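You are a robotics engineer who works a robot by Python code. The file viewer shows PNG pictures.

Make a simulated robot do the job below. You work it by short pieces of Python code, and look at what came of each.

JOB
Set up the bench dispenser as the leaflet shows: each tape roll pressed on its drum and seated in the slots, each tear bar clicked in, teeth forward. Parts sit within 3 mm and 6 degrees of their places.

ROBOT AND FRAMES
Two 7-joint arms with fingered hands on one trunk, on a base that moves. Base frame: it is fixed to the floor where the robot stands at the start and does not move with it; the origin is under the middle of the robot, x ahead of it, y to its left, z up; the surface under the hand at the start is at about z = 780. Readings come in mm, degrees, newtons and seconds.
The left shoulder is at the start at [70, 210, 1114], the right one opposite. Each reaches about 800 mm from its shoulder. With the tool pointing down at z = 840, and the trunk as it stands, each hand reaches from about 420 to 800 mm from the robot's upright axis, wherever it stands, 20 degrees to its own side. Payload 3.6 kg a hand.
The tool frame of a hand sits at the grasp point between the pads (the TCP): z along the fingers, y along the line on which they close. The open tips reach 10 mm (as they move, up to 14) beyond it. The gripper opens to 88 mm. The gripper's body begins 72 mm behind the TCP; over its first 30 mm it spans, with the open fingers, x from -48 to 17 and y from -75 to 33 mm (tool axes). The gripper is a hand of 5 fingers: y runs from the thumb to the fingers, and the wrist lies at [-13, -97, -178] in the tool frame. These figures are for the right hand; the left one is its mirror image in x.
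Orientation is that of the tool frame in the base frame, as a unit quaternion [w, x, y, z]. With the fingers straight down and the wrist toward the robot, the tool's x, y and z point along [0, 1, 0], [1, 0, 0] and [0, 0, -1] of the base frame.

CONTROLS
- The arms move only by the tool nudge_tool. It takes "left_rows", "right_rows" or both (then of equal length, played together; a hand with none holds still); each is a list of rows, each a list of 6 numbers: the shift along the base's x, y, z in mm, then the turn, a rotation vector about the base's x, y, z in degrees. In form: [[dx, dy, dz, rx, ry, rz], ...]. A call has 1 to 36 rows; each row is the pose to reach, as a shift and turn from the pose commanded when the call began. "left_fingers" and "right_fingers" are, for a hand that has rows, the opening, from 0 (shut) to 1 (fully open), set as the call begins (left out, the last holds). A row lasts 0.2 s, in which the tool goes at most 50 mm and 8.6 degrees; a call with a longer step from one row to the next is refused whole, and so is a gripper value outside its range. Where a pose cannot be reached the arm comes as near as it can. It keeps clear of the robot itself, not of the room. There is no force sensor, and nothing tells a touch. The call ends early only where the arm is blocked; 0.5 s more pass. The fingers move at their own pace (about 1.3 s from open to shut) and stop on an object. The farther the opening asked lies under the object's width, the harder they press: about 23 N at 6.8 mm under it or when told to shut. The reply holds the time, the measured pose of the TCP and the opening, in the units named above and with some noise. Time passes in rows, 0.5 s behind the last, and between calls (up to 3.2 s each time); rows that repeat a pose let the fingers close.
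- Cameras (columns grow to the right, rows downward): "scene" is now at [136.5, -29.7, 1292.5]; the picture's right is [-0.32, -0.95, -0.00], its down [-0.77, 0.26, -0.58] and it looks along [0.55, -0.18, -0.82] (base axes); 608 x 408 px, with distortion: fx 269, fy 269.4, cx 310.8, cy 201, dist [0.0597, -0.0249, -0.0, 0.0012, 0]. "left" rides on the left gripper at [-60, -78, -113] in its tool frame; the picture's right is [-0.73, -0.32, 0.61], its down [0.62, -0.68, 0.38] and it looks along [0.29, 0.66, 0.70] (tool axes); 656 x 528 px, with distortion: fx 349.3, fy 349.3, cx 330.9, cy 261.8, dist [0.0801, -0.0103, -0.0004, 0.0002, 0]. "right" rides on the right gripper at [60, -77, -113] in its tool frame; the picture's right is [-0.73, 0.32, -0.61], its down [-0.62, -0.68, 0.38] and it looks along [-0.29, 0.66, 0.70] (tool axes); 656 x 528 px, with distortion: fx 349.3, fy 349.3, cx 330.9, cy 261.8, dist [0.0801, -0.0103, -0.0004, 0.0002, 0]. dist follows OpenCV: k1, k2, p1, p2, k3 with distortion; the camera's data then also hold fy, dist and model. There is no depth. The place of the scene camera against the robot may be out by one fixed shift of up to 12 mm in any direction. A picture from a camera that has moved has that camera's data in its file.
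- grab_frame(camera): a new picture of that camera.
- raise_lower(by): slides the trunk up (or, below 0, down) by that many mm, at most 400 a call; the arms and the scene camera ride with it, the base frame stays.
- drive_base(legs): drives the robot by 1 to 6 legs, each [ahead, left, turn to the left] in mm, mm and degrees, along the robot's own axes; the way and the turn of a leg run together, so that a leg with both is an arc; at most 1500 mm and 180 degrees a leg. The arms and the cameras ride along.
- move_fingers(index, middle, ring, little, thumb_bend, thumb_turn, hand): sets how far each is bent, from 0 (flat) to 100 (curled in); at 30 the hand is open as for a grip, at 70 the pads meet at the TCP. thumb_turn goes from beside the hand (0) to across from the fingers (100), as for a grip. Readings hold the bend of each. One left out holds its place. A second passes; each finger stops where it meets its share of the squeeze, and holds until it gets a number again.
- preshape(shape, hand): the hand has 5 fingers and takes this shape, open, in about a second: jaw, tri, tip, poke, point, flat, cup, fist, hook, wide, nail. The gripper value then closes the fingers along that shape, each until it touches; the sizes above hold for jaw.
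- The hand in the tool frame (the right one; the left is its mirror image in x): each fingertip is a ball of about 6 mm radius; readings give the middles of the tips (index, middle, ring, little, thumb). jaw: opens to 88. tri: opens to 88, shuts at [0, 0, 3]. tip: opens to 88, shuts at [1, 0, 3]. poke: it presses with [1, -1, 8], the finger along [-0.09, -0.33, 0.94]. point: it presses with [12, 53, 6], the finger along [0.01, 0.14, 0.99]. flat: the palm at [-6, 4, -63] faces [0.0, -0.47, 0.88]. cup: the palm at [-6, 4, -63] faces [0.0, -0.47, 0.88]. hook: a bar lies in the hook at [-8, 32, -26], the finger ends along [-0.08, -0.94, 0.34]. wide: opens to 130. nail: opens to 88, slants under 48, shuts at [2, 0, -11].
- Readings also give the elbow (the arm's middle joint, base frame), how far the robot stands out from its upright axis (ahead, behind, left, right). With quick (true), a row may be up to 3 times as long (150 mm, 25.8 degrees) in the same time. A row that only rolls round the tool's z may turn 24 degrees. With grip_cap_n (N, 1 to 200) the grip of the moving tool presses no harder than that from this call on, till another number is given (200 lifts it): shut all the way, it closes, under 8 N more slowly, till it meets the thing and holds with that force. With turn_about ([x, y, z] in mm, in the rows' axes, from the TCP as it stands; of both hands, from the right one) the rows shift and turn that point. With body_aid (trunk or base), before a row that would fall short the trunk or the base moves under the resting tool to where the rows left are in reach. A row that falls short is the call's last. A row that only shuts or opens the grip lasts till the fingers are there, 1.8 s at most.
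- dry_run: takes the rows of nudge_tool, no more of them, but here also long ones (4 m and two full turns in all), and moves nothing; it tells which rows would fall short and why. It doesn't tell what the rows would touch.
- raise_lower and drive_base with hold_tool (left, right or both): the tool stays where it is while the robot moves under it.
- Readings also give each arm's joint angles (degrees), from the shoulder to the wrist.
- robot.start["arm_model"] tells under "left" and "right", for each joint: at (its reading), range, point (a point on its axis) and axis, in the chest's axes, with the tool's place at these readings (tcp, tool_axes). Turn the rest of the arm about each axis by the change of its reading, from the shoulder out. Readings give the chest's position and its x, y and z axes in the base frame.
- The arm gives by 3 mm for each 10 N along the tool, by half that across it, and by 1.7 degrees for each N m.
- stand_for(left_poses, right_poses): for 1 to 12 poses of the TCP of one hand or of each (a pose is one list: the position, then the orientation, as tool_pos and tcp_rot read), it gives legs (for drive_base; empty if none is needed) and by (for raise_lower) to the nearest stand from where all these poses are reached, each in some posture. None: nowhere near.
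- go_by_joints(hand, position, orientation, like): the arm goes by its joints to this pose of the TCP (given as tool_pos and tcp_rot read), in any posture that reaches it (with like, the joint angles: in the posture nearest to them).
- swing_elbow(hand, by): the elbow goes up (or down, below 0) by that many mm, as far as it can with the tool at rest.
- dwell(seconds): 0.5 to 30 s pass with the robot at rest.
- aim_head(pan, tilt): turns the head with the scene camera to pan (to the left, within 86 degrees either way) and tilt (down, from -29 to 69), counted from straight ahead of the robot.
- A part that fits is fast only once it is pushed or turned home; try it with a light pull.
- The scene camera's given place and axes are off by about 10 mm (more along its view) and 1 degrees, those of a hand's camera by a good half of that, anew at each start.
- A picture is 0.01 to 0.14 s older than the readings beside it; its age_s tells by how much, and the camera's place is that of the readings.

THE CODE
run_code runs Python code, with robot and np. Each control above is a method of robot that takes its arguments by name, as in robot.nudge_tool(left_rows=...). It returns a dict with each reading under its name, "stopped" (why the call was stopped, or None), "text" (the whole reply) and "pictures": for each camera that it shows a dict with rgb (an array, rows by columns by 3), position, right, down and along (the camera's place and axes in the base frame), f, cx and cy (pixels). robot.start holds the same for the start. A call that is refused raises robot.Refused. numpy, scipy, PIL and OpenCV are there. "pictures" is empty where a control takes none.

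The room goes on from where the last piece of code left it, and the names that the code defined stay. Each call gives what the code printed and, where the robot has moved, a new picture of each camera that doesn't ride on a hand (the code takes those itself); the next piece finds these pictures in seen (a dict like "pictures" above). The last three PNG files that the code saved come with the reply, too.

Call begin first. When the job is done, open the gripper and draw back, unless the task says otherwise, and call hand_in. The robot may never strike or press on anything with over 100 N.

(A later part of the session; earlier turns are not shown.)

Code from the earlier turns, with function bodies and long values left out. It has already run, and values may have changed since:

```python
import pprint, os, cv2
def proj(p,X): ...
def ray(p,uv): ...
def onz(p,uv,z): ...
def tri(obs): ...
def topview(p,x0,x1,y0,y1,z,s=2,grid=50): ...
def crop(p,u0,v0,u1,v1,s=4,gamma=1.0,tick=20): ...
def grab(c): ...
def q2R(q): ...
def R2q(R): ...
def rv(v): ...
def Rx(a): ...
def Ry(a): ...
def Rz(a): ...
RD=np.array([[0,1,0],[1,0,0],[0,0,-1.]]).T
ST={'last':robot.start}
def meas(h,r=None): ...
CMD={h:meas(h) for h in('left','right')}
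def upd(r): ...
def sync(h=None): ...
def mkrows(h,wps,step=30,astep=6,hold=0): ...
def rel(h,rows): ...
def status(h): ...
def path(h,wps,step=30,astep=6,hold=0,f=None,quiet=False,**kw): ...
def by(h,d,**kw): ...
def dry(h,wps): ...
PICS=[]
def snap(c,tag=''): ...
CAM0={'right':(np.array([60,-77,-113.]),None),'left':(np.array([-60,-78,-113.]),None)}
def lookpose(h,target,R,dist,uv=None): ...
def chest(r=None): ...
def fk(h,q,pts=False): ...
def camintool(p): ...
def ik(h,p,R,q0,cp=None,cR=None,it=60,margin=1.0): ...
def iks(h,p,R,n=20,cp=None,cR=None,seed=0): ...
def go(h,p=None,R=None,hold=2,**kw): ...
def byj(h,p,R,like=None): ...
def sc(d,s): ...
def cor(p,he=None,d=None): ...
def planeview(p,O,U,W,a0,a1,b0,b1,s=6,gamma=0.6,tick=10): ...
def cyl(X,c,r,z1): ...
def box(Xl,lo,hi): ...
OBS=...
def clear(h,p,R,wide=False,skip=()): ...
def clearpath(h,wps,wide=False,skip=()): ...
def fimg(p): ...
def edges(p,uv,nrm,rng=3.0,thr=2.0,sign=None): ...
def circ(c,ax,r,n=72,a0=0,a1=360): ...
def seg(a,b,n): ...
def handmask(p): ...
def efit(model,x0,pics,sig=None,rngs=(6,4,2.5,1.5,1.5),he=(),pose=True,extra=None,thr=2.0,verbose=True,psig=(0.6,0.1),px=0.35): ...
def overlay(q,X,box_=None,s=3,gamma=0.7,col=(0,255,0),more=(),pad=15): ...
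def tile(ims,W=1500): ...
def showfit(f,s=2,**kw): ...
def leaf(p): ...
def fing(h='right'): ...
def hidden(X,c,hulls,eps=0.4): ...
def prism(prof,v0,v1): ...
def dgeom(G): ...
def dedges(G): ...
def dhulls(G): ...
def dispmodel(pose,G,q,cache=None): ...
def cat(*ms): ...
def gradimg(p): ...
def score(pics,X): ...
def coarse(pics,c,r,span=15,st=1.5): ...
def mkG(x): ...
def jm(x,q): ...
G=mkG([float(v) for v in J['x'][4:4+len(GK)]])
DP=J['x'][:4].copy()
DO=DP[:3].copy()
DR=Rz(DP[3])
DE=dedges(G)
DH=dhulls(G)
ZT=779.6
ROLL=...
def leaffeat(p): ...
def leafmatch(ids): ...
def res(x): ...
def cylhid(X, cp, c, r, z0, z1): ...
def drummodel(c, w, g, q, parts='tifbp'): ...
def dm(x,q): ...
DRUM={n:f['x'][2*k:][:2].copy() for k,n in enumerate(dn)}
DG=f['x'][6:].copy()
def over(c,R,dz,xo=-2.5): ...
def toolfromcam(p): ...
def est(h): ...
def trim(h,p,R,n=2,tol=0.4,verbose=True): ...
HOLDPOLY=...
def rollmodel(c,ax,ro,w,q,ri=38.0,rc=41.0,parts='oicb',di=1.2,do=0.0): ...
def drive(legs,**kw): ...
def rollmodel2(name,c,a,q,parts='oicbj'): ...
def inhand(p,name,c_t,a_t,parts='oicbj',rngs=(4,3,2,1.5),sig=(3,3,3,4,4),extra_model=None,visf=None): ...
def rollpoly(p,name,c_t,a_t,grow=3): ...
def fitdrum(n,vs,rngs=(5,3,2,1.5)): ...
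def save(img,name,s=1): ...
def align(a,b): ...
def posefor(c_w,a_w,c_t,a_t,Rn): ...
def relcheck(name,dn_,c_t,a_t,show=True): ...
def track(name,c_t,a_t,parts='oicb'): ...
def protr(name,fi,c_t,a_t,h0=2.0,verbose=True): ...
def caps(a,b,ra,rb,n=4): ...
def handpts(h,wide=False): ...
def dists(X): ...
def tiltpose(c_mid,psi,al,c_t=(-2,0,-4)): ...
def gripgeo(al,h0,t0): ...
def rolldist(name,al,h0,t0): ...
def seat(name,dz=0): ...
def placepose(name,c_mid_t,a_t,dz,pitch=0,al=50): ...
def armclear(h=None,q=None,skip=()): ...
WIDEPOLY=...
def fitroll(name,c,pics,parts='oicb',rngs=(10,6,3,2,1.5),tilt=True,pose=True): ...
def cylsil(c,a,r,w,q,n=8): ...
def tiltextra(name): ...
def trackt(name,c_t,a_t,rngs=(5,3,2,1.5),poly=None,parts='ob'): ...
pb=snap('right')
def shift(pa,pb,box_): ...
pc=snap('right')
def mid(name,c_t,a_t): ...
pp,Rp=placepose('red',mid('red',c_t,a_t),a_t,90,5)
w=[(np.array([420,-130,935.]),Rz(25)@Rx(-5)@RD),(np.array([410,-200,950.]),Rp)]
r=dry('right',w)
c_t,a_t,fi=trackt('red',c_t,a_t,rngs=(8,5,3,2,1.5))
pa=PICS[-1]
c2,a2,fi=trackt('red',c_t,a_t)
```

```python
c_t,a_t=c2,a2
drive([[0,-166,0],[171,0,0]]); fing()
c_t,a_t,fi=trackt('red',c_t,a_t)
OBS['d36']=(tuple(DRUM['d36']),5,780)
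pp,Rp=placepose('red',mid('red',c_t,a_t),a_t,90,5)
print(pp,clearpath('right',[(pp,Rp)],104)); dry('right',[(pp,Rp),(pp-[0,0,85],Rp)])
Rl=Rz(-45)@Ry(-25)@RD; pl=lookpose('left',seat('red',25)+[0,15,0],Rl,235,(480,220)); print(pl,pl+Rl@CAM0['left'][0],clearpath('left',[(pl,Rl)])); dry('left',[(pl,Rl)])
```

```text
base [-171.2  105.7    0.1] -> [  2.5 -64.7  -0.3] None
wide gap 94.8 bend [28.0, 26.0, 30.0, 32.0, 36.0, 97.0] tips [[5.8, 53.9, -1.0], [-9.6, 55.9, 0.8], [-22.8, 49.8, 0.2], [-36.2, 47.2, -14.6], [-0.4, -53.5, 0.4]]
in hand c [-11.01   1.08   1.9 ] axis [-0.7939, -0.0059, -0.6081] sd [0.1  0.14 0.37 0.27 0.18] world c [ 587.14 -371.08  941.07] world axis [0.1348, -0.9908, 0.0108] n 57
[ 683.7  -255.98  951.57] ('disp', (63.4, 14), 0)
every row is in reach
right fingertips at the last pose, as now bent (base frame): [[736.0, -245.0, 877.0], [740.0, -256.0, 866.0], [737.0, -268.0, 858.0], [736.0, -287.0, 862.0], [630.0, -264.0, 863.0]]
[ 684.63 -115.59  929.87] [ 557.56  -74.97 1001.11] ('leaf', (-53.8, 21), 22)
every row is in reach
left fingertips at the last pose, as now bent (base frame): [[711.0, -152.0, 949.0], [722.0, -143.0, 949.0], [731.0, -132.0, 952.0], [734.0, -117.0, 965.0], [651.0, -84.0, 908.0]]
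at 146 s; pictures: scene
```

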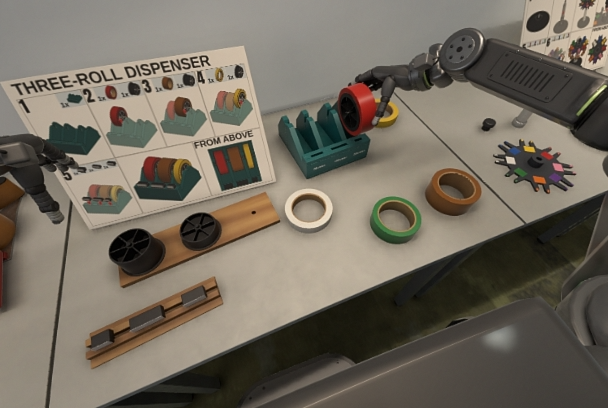

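```python
def hh(pl,Rl,pr,Rr,wr=104):
    A,ra=handpts('left'); B,rb=handpts('right',wr); A=A@Rl.T+pl; B=B@Rr.T+pr
    return float((np.linalg.norm(A[:,None]-B[None],axis=2)-ra[:,None]-rb[None]).min())
def findview(tgt,cams,rposes,yaws=(-90,-70,-50,-30),pitches=(-40,-25,-10,5),minc=30,n=5):
    out=[]; q0=ST['last']['left_joint angles']
    for c in cams:
        for yw in yaws:
            for pt in pitches:
                for rl in(-20,0,20):
                    R=Rz(yw)@Ry(pt)@Rx(rl)@RD; p=np.array(c,float)-R@CAM0['left'][0]; d=CAM0['left'][1]@R.T@(tgt-np.array(c)); u,v=331+349*d[0]/d[2],262+349*d[1]/d[2]
                    if not(d[2]>0 and 420<u<580 and 90<v<400): continue
                    cl=clear('left',p,R)[0][1][0]; h2=min(hh(p,R,*x) for x in rposes)
                    if cl<minc or h2<minc+15: continue
                    q,e=ik('left',p,R,q0,margin=6)
                    if e<0.5: out.append((np.linalg.norm(tgt-np.array(c)),-min(cl,h2),c,(yw,pt,rl),p,R,(round(u),round(v)),q.round()))
    out.sort(key=lambda x:x[:2])
    for o in out[:n]: print(round(o[0]),round(-o[1]),o[2],o[3],o[4],o[6],o[7])
    return out
cams=[(x,y,z) for x in(400,440,480) for y in(-180,-140,-100) for z in(960,1010,1060)]
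o=findview(seat('red',25)+[0,15,0],cams,[(pp,Rp),(pp-[0,0,85],Rp)])
```

```text
259 39 (480, -140, 1010) (-50, -40, 20) [ 628.02 -166.02  993.18] (517, 351) [  98.   15. -112.   94.    1.  -41.   93.]
262 40 (440, -180, 960) (-30, -40, 20) [ 588.   -153.83  943.18] (469, 262) [ 101.    4. -122.  100.    9.  -74.  106.]
273 48 (440, -140, 960) (-50, -40, 20) [ 588.02 -166.02  943.18] (424, 316) [  94.   15. -116.  101.   -7.  -50.   98.]
273 39 (440, -140, 960) (-30, -40, 20) [ 588.   -113.83  943.18] (501, 214) [ 100.   11. -123.  106.    5.  -73.  105.]
276 31 (480, -100, 1010) (-50, -40, 20) [ 628.02 -126.02  993.18] (537, 300) [  98.   22. -111.   99.   -1.  -40.   91.]
at 146 s; pictures: none, as the robot has not moved
```

```python
Rl=Rz(-40)@Ry(-40)@Rx(20)@RD; pl=np.array([430,-160,965.])-Rl@CAM0['left'][0]
wl=[(np.array([520,0,1010.]),Rz(-20)@Ry(-20)@Rx(10)@RD),(pl,Rl)]
print(pl,clearpath('left',wl),hh(pl,Rl,pp,Rp)); r=dry('left',wl); assert 'every row' in r['text']
pp,Rp=placepose('red',mid('red',c_t,a_t),a_t,82,5)
go('right',pp,Rp,step=20,hold=1); path('left',wl,hold=2,step=40,astep=8); print(armclear('left'),armclear('right'))
pL=snap('left','obs'); c_t,a_t,fi=trackt('red',c_t,a_t); pR=PICS[-1]
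def asm(name,c,a,q):
    r_=ROLL[name]; w=r_['w']; ms=[]
    for cc,aa in((c,a),(c-a*w,-a)):
        if (q['position']-cc)@aa>0: ms.append(rollmodel2(name,cc,aa,q,'ob'))
    if not ms: ms.append(rollmodel2(name,c,a,q,'ob'))
    ms.append(cylsil(c,a,r_['ro'],w,q,10)); return cat(*ms)
tp,tR=toolfromcam(pR); ims=[]
for p in(pL,pR):
    q=cor(p); m=dispmodel(DP,G,q,DE); m2=asm('red',tp+tR@c_t,tR@a_t,q)
    ims.append(overlay(q,m[0][m[2]],(330,80,656,440) if p is pL else (60,120,460,528),s=2.4,gamma=0.6,more=[(m2[0][m2[2]],(255,255,0))]))
save(tile(ims,1900),'a.png')
```

```text
[ 580.29 -159.92  948.18] ('leaf', (50.8, 14), 24) 70.44750602141632
every row is in reach
left fingertips at the last pose, as now bent (base frame): [[606.0, -189.0, 977.0], [614.0, -178.0, 981.0], [618.0, -165.0, 987.0], [611.0, -151.0, 1000.0], [550.0, -136.0, 916.0]]
t=148.4 right pos [ 683.8 -257.   943.6] err [ 0.1  -1.02  0.03] rot err [-0.17 -0.04 -0.03] gap 94.8 J [79.5, 44.7, -82.6, 66.5, 113.4, -38.6, 9.5] stop None
t=151.8 left pos [ 578.1 -158.9  947. ] err [-2.19  1.02 -1.18] rot err [ 0.03  0.15 -0.18] gap 88.0 J [97.1, 11.4, -117.8, 104.1, -0.1, -64.8, 99.8] stop None
('disp', 110) ('disp', 148)
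in hand c [-11.44   0.54   1.05] axis [-0.7828, -0.0105, -0.6222] sd [0.11 0.15 0.41 0.3  0.2 ] world c [ 684.98 -266.18  935.04] world axis [0.1234, -0.9922, 0.0192] n 67
at 152 s; pictures: scene, a.png
```

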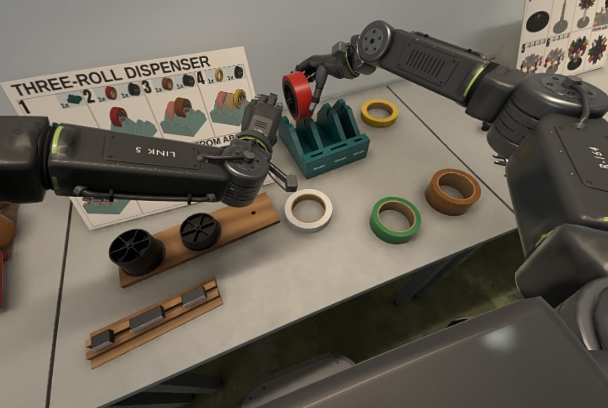

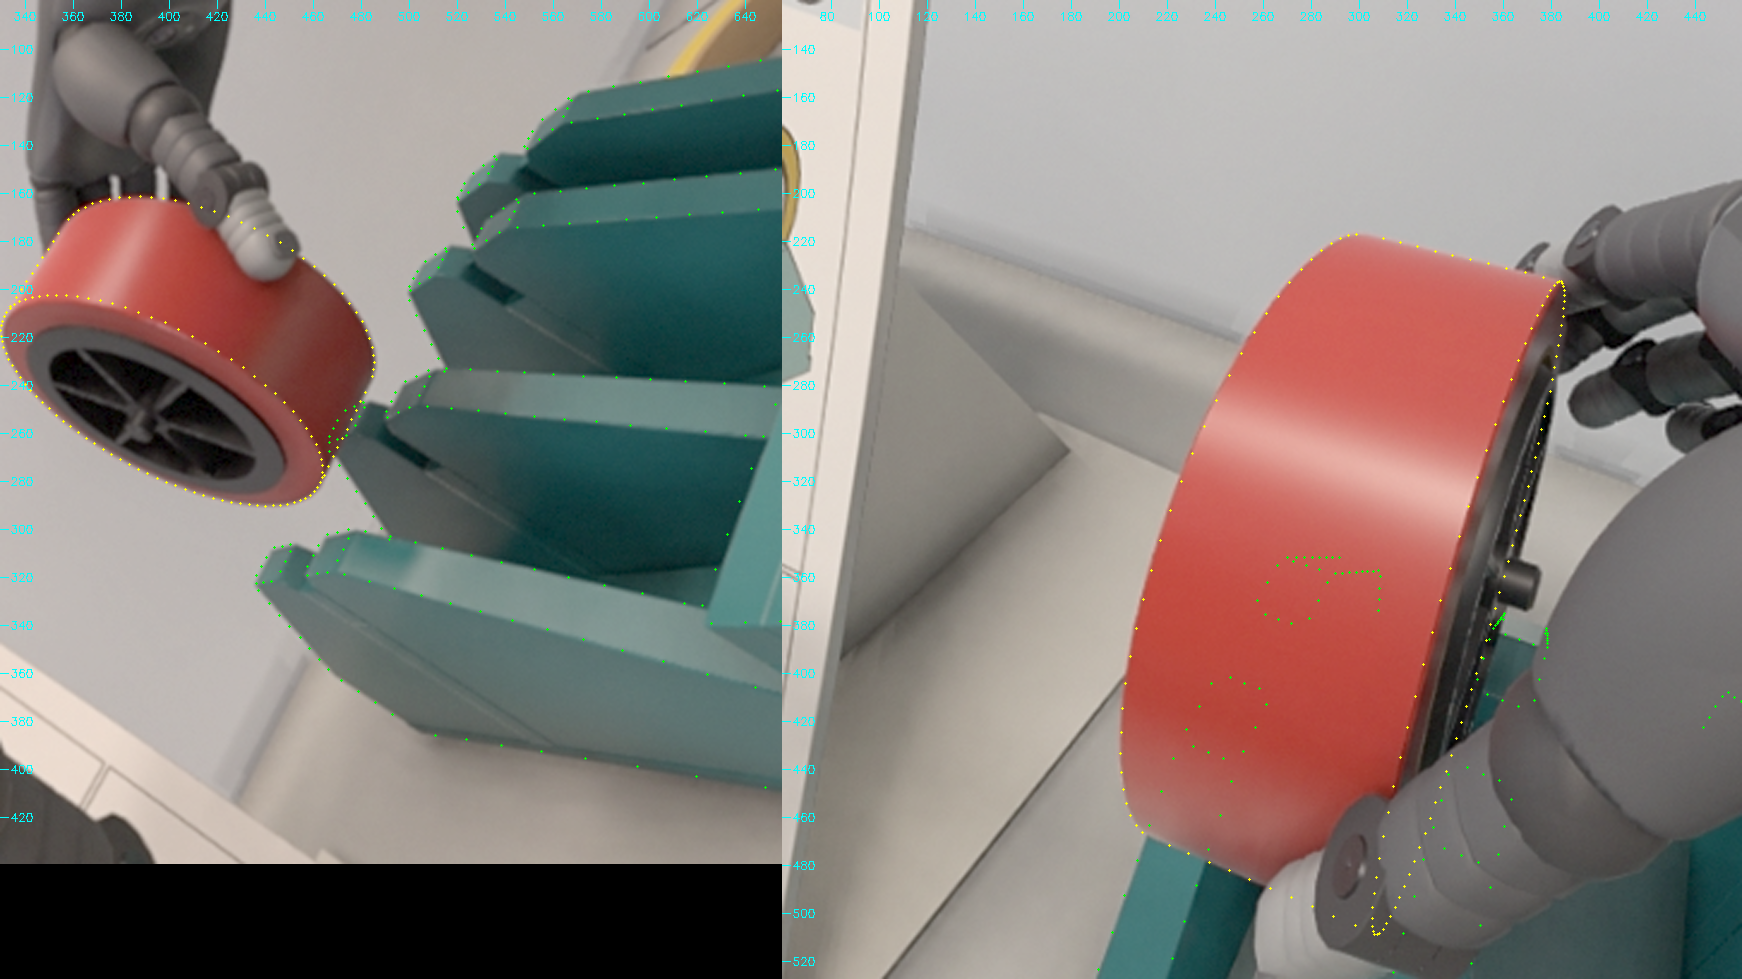

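```python
def cylocc(X,cp,c,a,r,w):
    # hidden by the solid cylinder from c back along -a by w
    D=cp-X; h0=(X-c)@a; dh=D@a; dh=np.where(abs(dh)<1e-6,1e-6,dh); ta=(0-h0)/dh; tb=(-w-h0)/dh
    t0=np.clip(np.minimum(ta,tb),0,1); t1=np.clip(np.maximum(ta,tb),0,1); P=X-c-np.outer(h0,a); Dr=D-np.outer(dh,a)
    t=np.clip(-(P*Dr).sum(1)/(Dr**2).sum(1),t0,t1); return (np.linalg.norm(P+Dr*t[:,None],axis=1)<r)&(t1>t0)
def handocc(X,cp,h,grow=1.5,gap=None):
    tp,tR=meas(h); P,r=handpts(h,gap or float(ST['last'][h+'_finger_gap'])+5); P=P@tR.T+tp; D=cp-X; L=np.linalg.norm(D,axis=1); D=D/L[:,None]
    V=P[None]-X[:,None]; t=np.clip((V*D[:,None]).sum(2),0,L[:,None]); return (np.linalg.norm(V-t[...,None]*D[:,None],axis=2)<r[None]+grow).any(1)
PLACED={}
def asm(name,c,a,q):
    r_=ROLL[name]; w=r_['w']; ro=r_['ro']; cp=q['position']; ms=[]
    for cc,aa,side in((c,a,0),(c-a*w,-a,1)):
        fc=((cp-cc)@aa)/np.linalg.norm(cp-cc)
        X,T_,N=circ(cc-aa*0.65,aa,ro,90); d=cp-X; near=(d*N).sum(1)/np.linalg.norm(d,axis=1)
        ms.append((X,T_,(near>0.05)|(fc>0.2)))
        for rr,hh_,n,lim in(((41.0,0,60,0.3),(34.02,1.65,60,0.3),(2.86,7.73,10,0.3)) if side==0 else ((42.2,0.8,60,0.25),(34.02,1.65,60,0.25),(2.86,7.73,10,0.3))):
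            X,T_,N=circ(cc+aa*hh_,aa,rr,n); ms.append((X,T_,np.full(n,fc>lim)))
        m=cylsil(cc+aa*8.2,aa,4.0,7.5,q,4); ms.append((m[0],m[1],m[2]&(fc>0.0)&(fc<0.3)))
        X,T_,N=circ(cc+aa*7.0,aa,3.6,12); d=cp-X; ms.append((X,T_,((d*N).sum(1)<-0.5*np.linalg.norm(d,axis=1))&(fc>0)&(fc<0.3)&False))
    ms.append(cylsil(c,a,ro,w,q,10)); return cat(*ms)
def bayfit(name,pics,c0,a0,held=True,rngs=(4,3,2,1.5),show=True,boxes=None,sig=(2,2,2,2,2)):
    w=ROLL[name]['w']; S=seat(name); l0=DR.T@(c0-a0*w/2-S); al=DR.T@a0; x0=[*l0,np.degrees(al[0]),np.degrees(al[2])]; vis={}
    def ca(x):
        a=DR@np.array([np.radians(x[3]),-1,np.radians(x[4])]); a/=np.linalg.norm(a); return S+DR@x[:3]+a*w/2,a
    def mod(x,q):
        c,a=ca(x); m=asm(name,c,a,q); d=dispmodel(DP,G,q,DE); X,T_,v=cat(m,d)
        key=(q['id'],tuple(np.round(x/1.5)))
        if key not in vis:
            n=len(m[0]); cp=q['position']; ok=np.ones(len(X),bool)
            ok[:n]&=~hidden((X[:n]-DO)@DR,DR.T@(cp-DO),DH,-1.0); ok[n:]&=~cylocc(X[n:],cp,c+a*2,a,ROLL[name]['ro']+2,w+4)
            for nm,(c2,a2) in PLACED.items():
                if nm!=name: ok&=~cylocc(X,cp,c2+a2*2,a2,ROLL[nm]['ro']+2,ROLL[nm]['w']+4)
            if q['cam']!='right': ok&=~handocc(X,cp,'right')
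            vis[key]=ok
        return X,T_,v&vis[key]
    f=efit(mod,x0,pics,sig=np.array(sig,float),rngs=rngs,verbose=False,psig=(0.9,0.15))
    print(name,'rel to seat (back,left,up, yaw, roll)',f['x'],'sd',f['sd'],[len(d[0]) for d in f['data']])
    if show:
        ims=[]
        for j,(q,d) in enumerate(zip(f['cams'],f['data'])):
            uv=proj(q,S+DR@(f['x'][:3]*[1,1,0.7]))[0]; hw=120 if q['cam']=='left' else 150
            ims.append(overlay(q,mod(f['x'],q)[0][d[0]],(uv[0]-hw,uv[1]-hw,uv[0]+hw,uv[1]+hw),s=3 if q['cam']=='left' else 2.4,gamma=0.6))
        save(tile(ims,1900),'a.png')
    return f['x'],*ca(f['x'])
xb,cw,aw=bayfit('red',[pL,pR],tp+tR@c_t,tR@a_t)
```

```text
red rel to seat (back,left,up, yaw, roll) [-1.02 -2.76 81.35 -0.64  1.47] sd [0.24 0.14 0.13 0.09 0.12] [449, 74]
at 152 s; pictures: a.png
```

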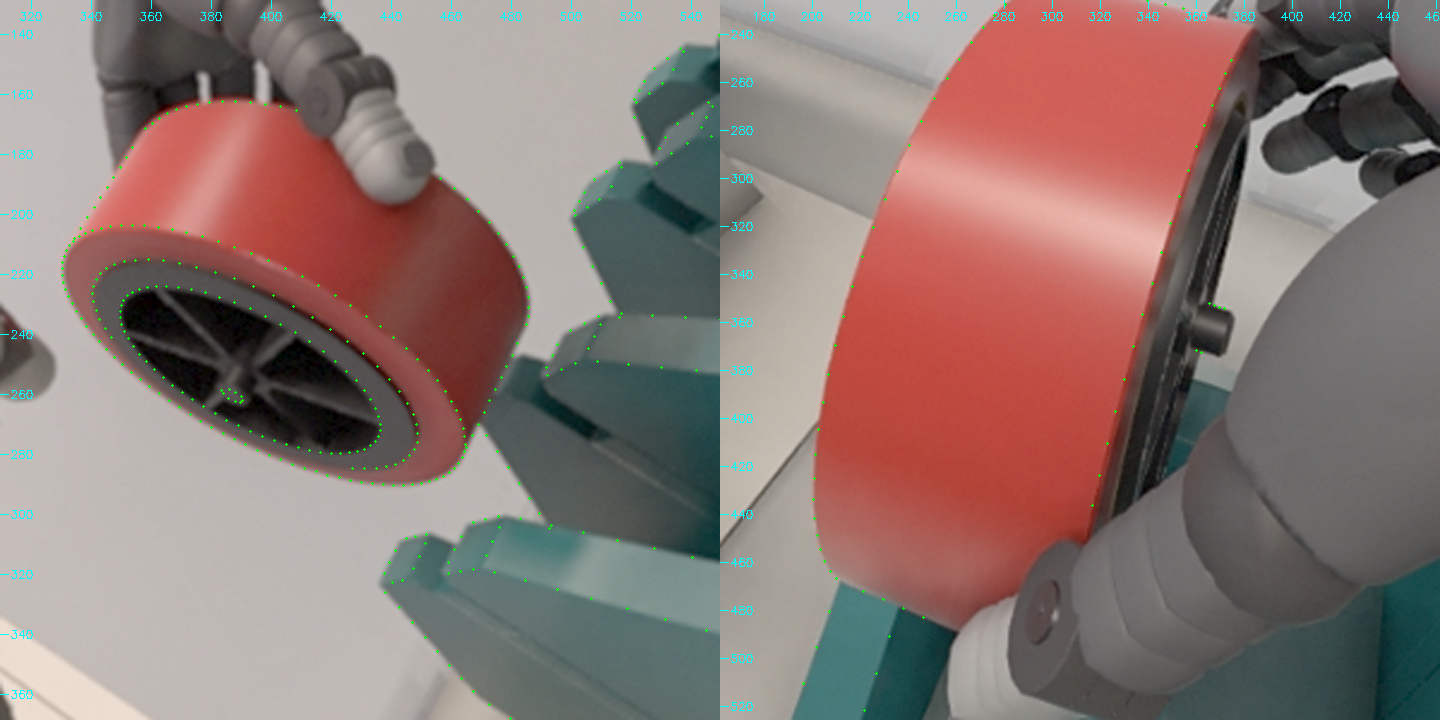

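```python
def moveroll(name,cw,aw,loc,step=3,rot=True):
    w=ROLL[name]['w']; m=cw-aw*w/2; tgt=seat(name)+DR@np.array(loc,float); Q=align(aw,-DR[:,1]) if rot else np.eye(3); p,R=CMD['right']
    go('right',tgt+Q@(p-m),Q@R,step=step,astep=1.5,hold=2,quiet=True); return tgt+Q@aw*w/2,Q@aw
def look(name,cw,aw,**kw):
    pL=snap('left','obs'); pR=snap('right','obs'); pR['poly']=HOLDPOLY; return bayfit(name,[pL,pR],cw,aw,**kw)
cw,aw=moveroll('red',cw,aw,[0,-0.3,76]); xb,cw,aw=look('red',cw,aw)
assert abs(xb[1])<1.5
cw,aw=moveroll('red',cw,aw,[0,-0.4,65]); xb,cw,aw=look('red',cw,aw)
```

```text
red rel to seat (back,left,up, yaw, roll) [ 0.92  0.37 76.65 -0.02 -0.04] sd [0.23 0.13 0.13 0.09 0.11] [448, 74]
red rel to seat (back,left,up, yaw, roll) [ 0.64 -0.41 67.13 -0.25  0.28] sd [0.24 0.13 0.13 0.09 0.11] [422, 75]
at 155 s; pictures: scene, a.png
```

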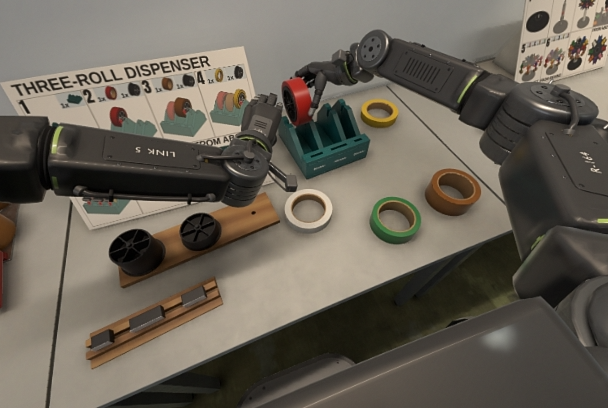

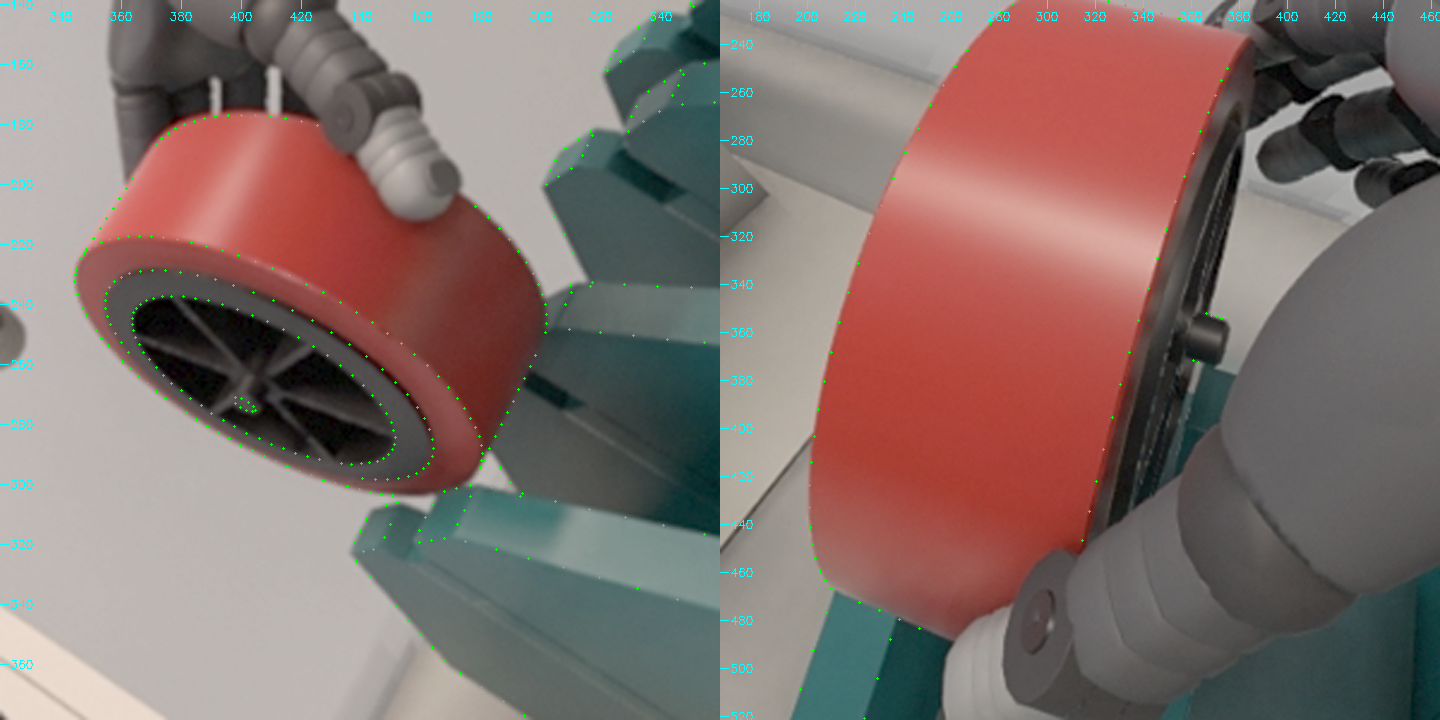

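```python
for z,lat in((59,-0.4),(50,0),(29,0)):
    cw,aw=moveroll('red',cw,aw,[0,lat,z],step=2.5,rot=False); xb,cw,aw=look('red',cw,aw)
    if abs(xb[2]-z)>2.5 or abs(xb[3:]).max()>1.5: break
fing(); print(clear('right',*CMD['right'],104),clear('right',CMD['right'][0]-[0,0,xb[2]-6],CMD['right'][1],104),clear('right',CMD['right'][0]-[0,0,xb[2]],CMD['right'][1],104))
```

```text
red rel to seat (back,left,up, yaw, roll) [-0.73 -0.24 58.81 -0.03  0.09] sd [0.21 0.13 0.13 0.09 0.12] [405, 78]
red rel to seat (back,left,up, yaw, roll) [-0.75  0.   50.69 -0.01 -0.11] sd [0.21 0.13 0.14 0.09 0.13] [376, 82]
red rel to seat (back,left,up, yaw, roll) [-1.15  0.2  27.24 -0.02  0.39] sd [0.19 0.13 0.14 0.1  0.16] [332, 74]
wide gap 94.6 bend [28.0, 26.0, 30.0, 32.0, 36.0, 97.0] tips [[4.4, 54.4, -0.4], [-9.7, 56.1, 1.2], [-22.8, 49.8, 0.2], [-36.2, 47.2, -14.6], [-0.4, -53.5, 0.4]]
[('disp', (22.8, 21)), ('leaf', (85.1, 0))] [('disp', (5.9, 28)), ('table', (71.8, 14))] [('disp', (3.5, 28)), ('table', (65.8, 14))]
at 159 s; pictures: scene, a.png
```

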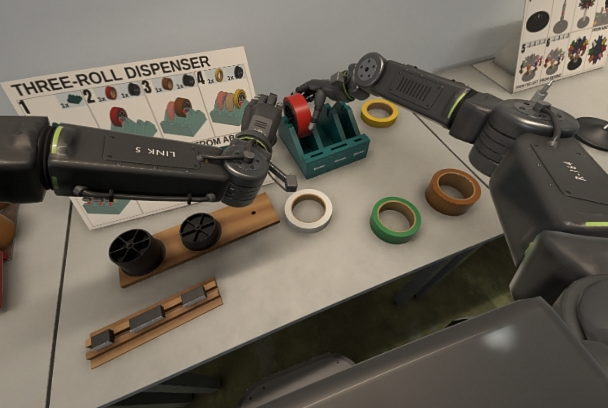

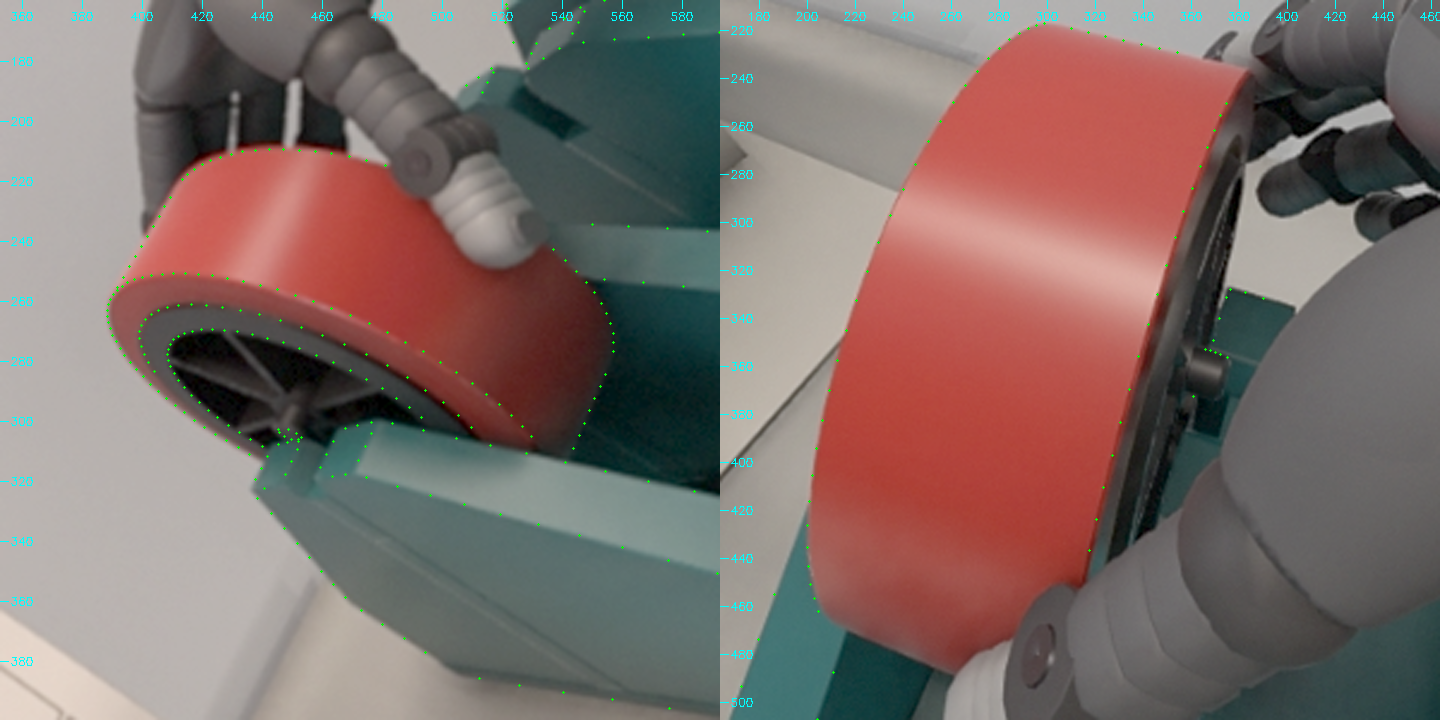

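```python
for z in(13,5,0.5):
    cw,aw=moveroll('red',cw,aw,[-0.2,0,z],step=2,rot=False); xb,cw,aw=look('red',cw,aw); print('  tool-cmd',meas('right')[0]-CMD['right'][0])
    if abs(xb[2]-z)>2.5 or abs(xb[3:]).max()>1.5: break
fing()
```

```text
red rel to seat (back,left,up, yaw, roll) [ 0.2  -0.7  12.71  0.17  0.  ] sd [0.16 0.13 0.14 0.11 0.18] [298, 77]
  tool-cmd [-0.77 -1.88  0.79]
red rel to seat (back,left,up, yaw, roll) [-0.01 -0.47  4.26  0.13  0.33] sd [0.14 0.14 0.12 0.13 0.17] [277, 93]
  tool-cmd [ 0.72 -2.32  0.5 ]
red rel to seat (back,left,up, yaw, roll) [ 0.25  0.13  0.36 -0.6   0.6 ] sd [0.14 0.14 0.12 0.15 0.18] [281, 80]
  tool-cmd [ 1.17 -2.86 -0.65]
wide gap 94.6 bend [28.0, 26.0, 30.0, 32.0, 36.0, 97.0] tips [[4.7, 54.5, -0.9], [-10.6, 56.4, 1.0], [-22.8, 49.8, 0.2], [-36.2, 47.2, -14.6], [-0.4, -53.5, 0.4]]
at 164 s; pictures: scene, a.png
```

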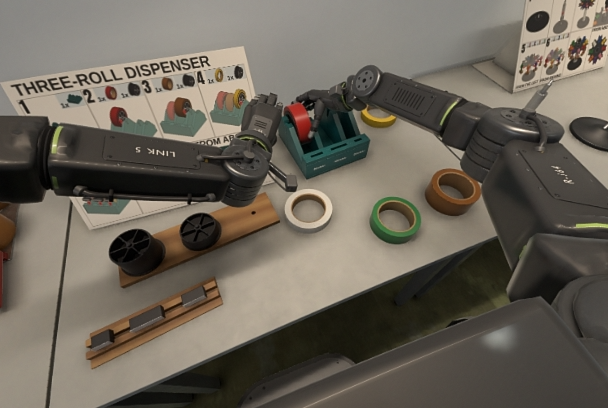

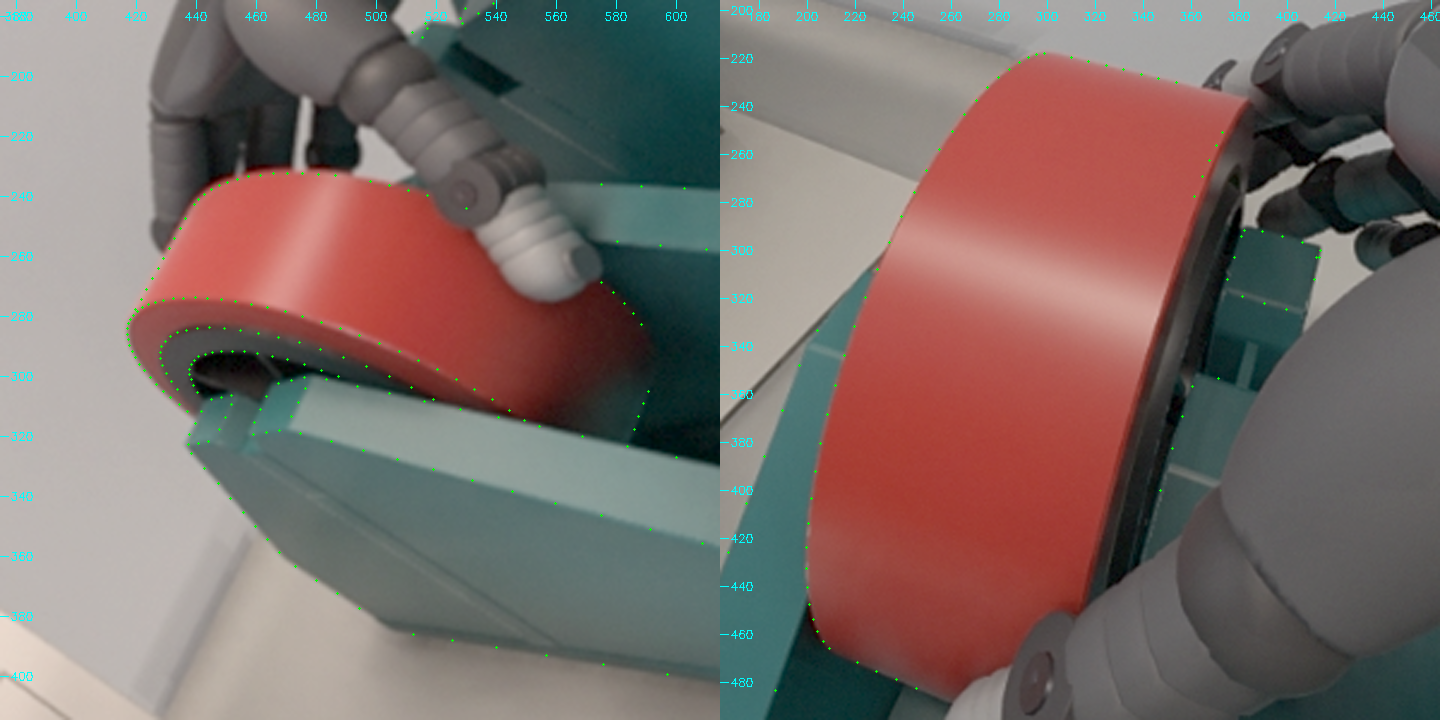

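```python
go('right',f=0.92,hold=5,quiet=True); fing()
by('right',[0,0,25],step=6,quiet=True); by('right',[0,-15,50],step=12)
pL=snap('left','obs'); pR=snap('right','obs'); pR['poly']=WIDEPOLY
xb,cw,aw=bayfit('red',[pL,pR],cw,aw); PLACED['red']=(cw,aw)
```

```text
wide gap 122.3 bend [18.0, 19.0, 17.0, 5.0, 0.0, 100.0] tips [[5.0, 64.4, -8.0], [-9.0, 66.4, -6.8], [-22.9, 65.9, -9.1], [-37.0, 62.5, -27.3], [-0.2, -65.9, -8.8]]
t=169.3 right pos [ 685.8 -271.2  936.9] err [ 1.07 -3.06 -0.15] rot err [ 0.    0.01 -0.24] gap 122.3 J [76.8, 44.4, -78.6, 63.1, 116.2, -41.1, 4.4] stop None
red rel to seat (back,left,up, yaw, roll) [-0.84  0.19  0.22 -0.13  0.55] sd [0.14 0.14 0.12 0.14 0.19] [304, 106]
at 169 s; pictures: scene, a.png
```

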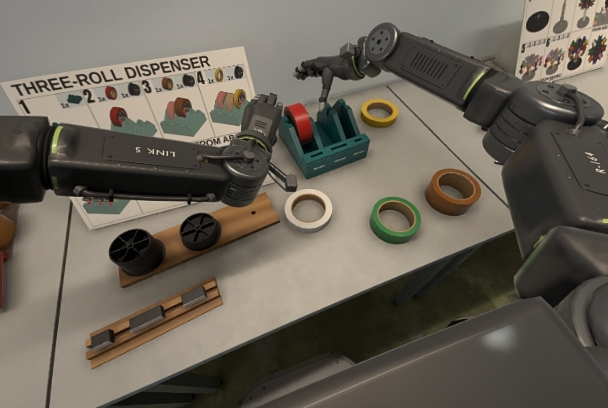

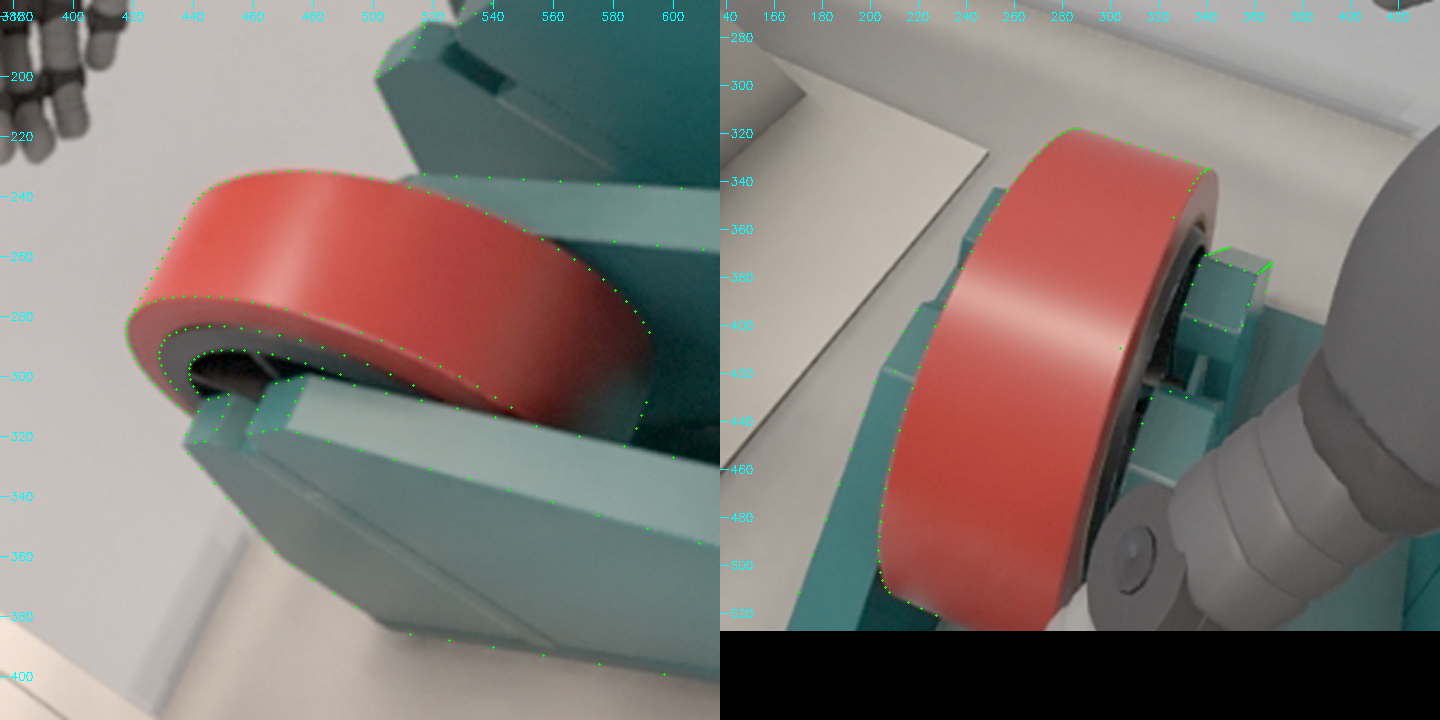

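```python
_dists2=dists
def dists(X):
    d=_dists2(X)
    for n,(c,a) in PLACED.items():
        w=ROLL[n]['w']; Y=X-(c-a*w/2); h=Y@a; d1=np.linalg.norm(Y-np.outer(h,a),axis=1)-ROLL[n]['ro']; d2=abs(h)-w/2
        d['in_'+n]=np.where((d1>0)&(d2>0),np.hypot(d1,d2),np.maximum(d1,d2))
    return d
LOBS=(pl.copy(),Rl.copy()); BOBS=np.array(ST['last']['robot x, y, heading'])
wl=[(np.array([520,0,1010.]),Rz(-20)@Ry(-20)@Rx(10)@RD),(np.array([470,170,1030.]),RD)]
print(clearpath('left',wl)); path('left',wl,step=40,astep=8)
cr=np.array([*ROLL['brown']['c'],ZT+48]); Rg=Rz(-10)@RD
w=[(np.array([600,-380,965.]),Rx(20)@RD),(over(cr,Rg,100),Rg),(over(cr,Rg,40),Rg)]
print(clearpath('right',w,True),clear('right',over(cr,Rg,-13),Rg,True)); r=dry('right',w+[(over(cr,Rg,-13),Rg)]); assert 'every row' in r['text']
path('right',w,f=1.0,hold=2); print(armclear())
p=snap('right','over brown'); p['poly']=WIDEPOLY; f=fitroll('brown',cr,[p],'oicbj',rngs=(5,3,2,1.5),pose=False)
save(showfit(f,s=2.5,pad=50)[0],'a.png')
```

```text
('leaf', (54.1, 14), 0)
t=172.5 left pos [ 469.   169.3 1029.6] err [-1.  -0.7 -0.4] rot err [ 0.08 -0.24 -0.08] gap 88.0 J [128.9, 66.1, -116.6, 129.7, 73.7, -70.5, 66.1] stop None
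('brown', (46.0, 7), 31) [('brown', (8.3, 8)), ('table', (35.6, 7))]
every row is in reach
right fingertips at the last pose, as now bent (base frame): [[459.0, -540.0, 824.0], [458.0, -553.0, 823.0], [455.0, -567.0, 826.0], [449.0, -580.0, 844.0], [329.0, -522.0, 824.0]]
t=177.3 right pos [ 392.8 -534.3  867.3] err [-1.43 -1.76 -0.3 ] rot err [ 0.16 -0.01 -0.07] gap 129.9 J [85.7, 106.2, -101.2, 120.5, 61.7, -43.9, 36.3] stop None
('brown', 162)
x [ 392.84 -534.65  828.17   -0.05   -0.12] 
sd [0.04 0.04 0.08 0.07 0.07] 
 [(271, 0.08)]
at 177 s; pictures: scene, a.png
```

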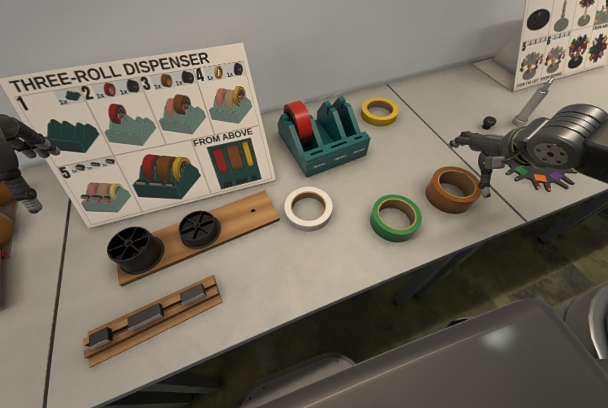

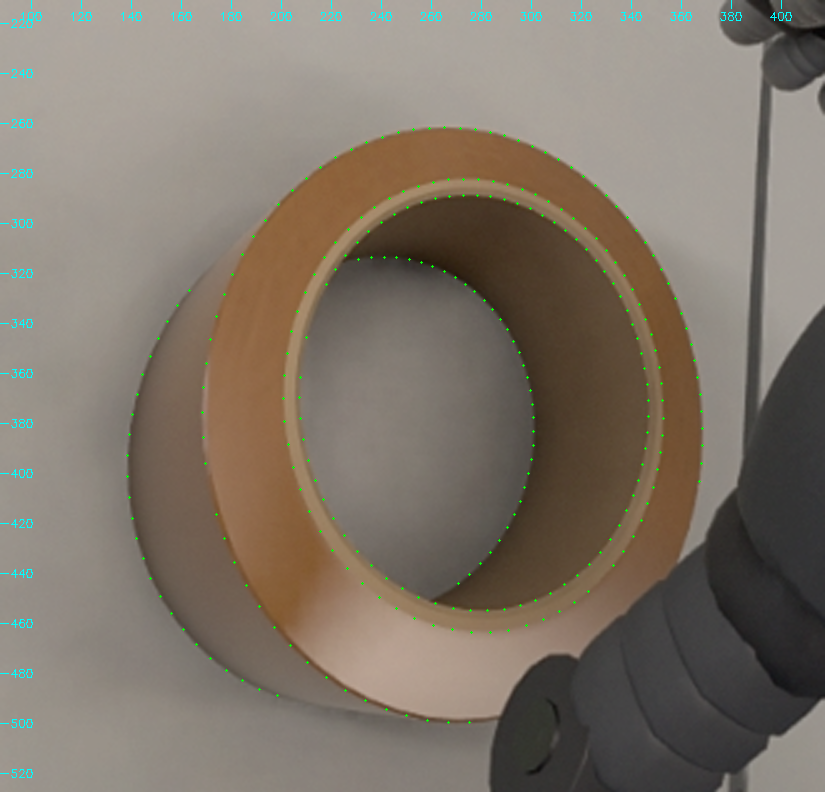

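```python
def pickflat(name,cr,Rg,depth=13):
    tg=over(cr,Rg,-depth); off=(meas('right')[0]+est('right')[0])/2-CMD['right'][0]
    go('right',tg-0.7*off,Rg,step=12); D=2*ROLL[name]['ro']
    go('right',f=(D+7)/130,hold=3,quiet=True); fing()
    go('right',f=(D-11)/130,hold=5,quiet=True); fing()
    by('right',[0,0,15],step=5,quiet=True); by('right',[0,0,85],step=15); fing()
    p=snap('right',name+' lifted'); p['poly']=HOLDPOLY
    return inhand(p,name,[-2,0,-10],[0,0,-1],rngs=(8,5,3,2,1.5))
c_t,a_t,fi=pickflat('brown',np.array([393.3,-534.8,827.8]),Rg)
OBS.pop('brown')
save(showfit(fi,s=2.5,pad=50)[0],'a.png')
```

```text
t=178.8 right pos [ 393.7 -530.   816. ] err [-1.33  1.42  1.09] rot err [ 0.16 -0.01 -0.07] gap 129.9 J [82.3, 102.3, -108.3, 117.7, 50.8, -36.0, 45.9] stop None
wide gap 112.7 bend [21.0, 22.0, 20.0, 14.0, 0.0, 100.0] tips [[4.7, 62.1, -5.9], [-9.0, 63.2, -3.8], [-22.9, 63.4, -6.6], [-36.0, 57.8, -23.2], [-0.5, -63.5, -6.1]]
wide gap 101.1 bend [25.0, 25.0, 26.0, 28.0, 13.0, 97.0] tips [[5.1, 58.5, -3.2], [-9.1, 57.9, -0.7], [-22.7, 55.4, -2.0], [-36.0, 48.5, -17.2], [-0.1, -55.7, -1.8]]
t=185.6 right pos [ 395.7 -532.7  917.8] err [ 0.67 -1.28  2.89] rot err [ 0.18  0.15 -0.07] gap 101.1 J [86.5, 107.3, -91.6, 122.2, 69.6, -52.4, 32.1] stop None
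wide gap 101.1 bend [26.0, 26.0, 27.0, 28.0, 8.0, 97.0] tips [[5.1, 57.7, -2.0], [-9.2, 56.5, 0.4], [-22.1, 53.9, -1.8], [-36.0, 48.5, -17.2], [-0.2, -56.9, -1.9]]
in hand c [ -5.26   0.4  -10.23] axis [-0.0043, 0.003, -1.0] sd [0.03 0.06 0.1  0.08 0.06] world c [ 393.96 -534.72  927.72] world axis [0.0037, -0.0063, 1.0] n 162
at 186 s; pictures: scene, a.png
```

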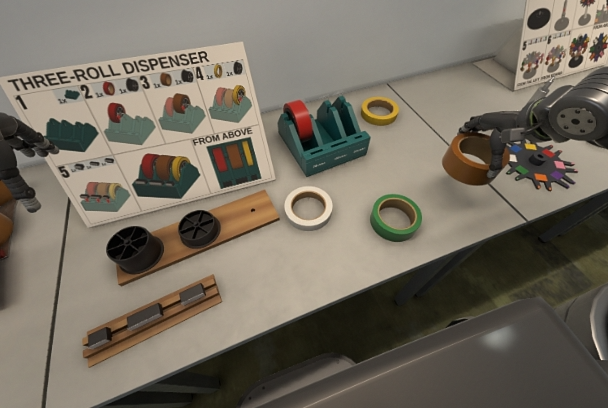

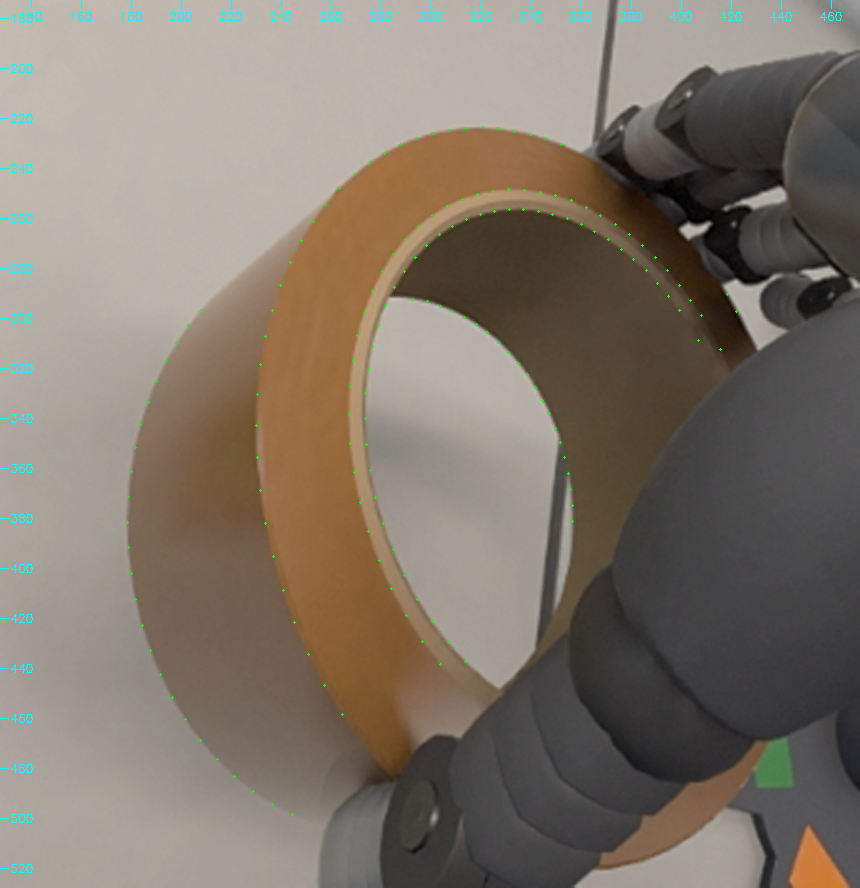

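```python
def driveto(x,y,order='auto'):
    b=np.array(ST['last']['robot x, y, heading']); d=Rz(-b[2])@[x-b[0],y-b[1],0]
    legs=[[float(d[0]),0,0],[0,float(d[1]),float(-b[2]) if abs(b[2])>0.6 else 0]]
    if d[0]>0: legs=legs[::-1]
    legs=[l for l in legs if abs(l[0])+abs(l[1])>3]
    return drive(legs)
by('right',[0,0,25],step=15,quiet=True); driveto(-200,350)
ZF=793.3  # top of flange
DG[0]=791.9
def overdrum(name,dn_,c_t,a_t,Rn=RD):
    w=ROLL[name]['w']; tg,Rt=posefor([*DRUM[dn_],792+w+3+12+w],[0,0,1],c_t,a_t,Rn)
    p0=CMD['right'][0]; wp=[(np.array([tg[0]-20,tg[1]-60,max(p0[2],tg[2]+20)]),Rt),(tg+[0,0,15],Rt),(tg,Rt)]
    print(clearpath('right',wp,104)); r=dry('right',wp+[(tg-[0,0,w+25],Rt)]); assert 'every row' in r['text']
    path('right',wp,hold=2,step=25); print(armclear())
ZF=792.0
overdrum('brown','d48',c_t,a_t)
c_t,a_t,e=relcheck('brown','d48',c_t,a_t)
```

```text
base [  2.5 -64.7  -0.3] -> [-204.3  375.3    0.3] None
('d48', (41.3, 7), 27)
every row is in reach
right fingertips at the last pose, as now bent (base frame): [[517.0, 167.0, 821.0], [517.0, 153.0, 819.0], [515.0, 139.0, 821.0], [510.0, 127.0, 836.0], [403.0, 163.0, 822.0]]
t=194.3 right pos [460.6 163.  891.9] err [-0.16 -2.38 -0.84] rot err [ 0.01  0.09 -0.  ] gap 101.5 J [83.3, 40.4, -88.0, 80.7, 58.0, -60.0, 48.7] stop None
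('d48', 168)
in hand c [-5.53 -0.37 -9.85] axis [-0.0295, -0.0007, -0.9996] sd [0.03 0.06 0.1  0.08 0.06] world c [459.1  157.71 900.91] world axis [-0.0046, -0.0226, 0.9997] n 165
x [460.83 156.38 791.14] 
sd [0.11 0.11 0.2 ] 
 [(58, 0.2)]
roll bottom centre [459.33 158.79 852.92] minus drum [-1.5   2.41]
at 194 s; pictures: scene, a.png
```

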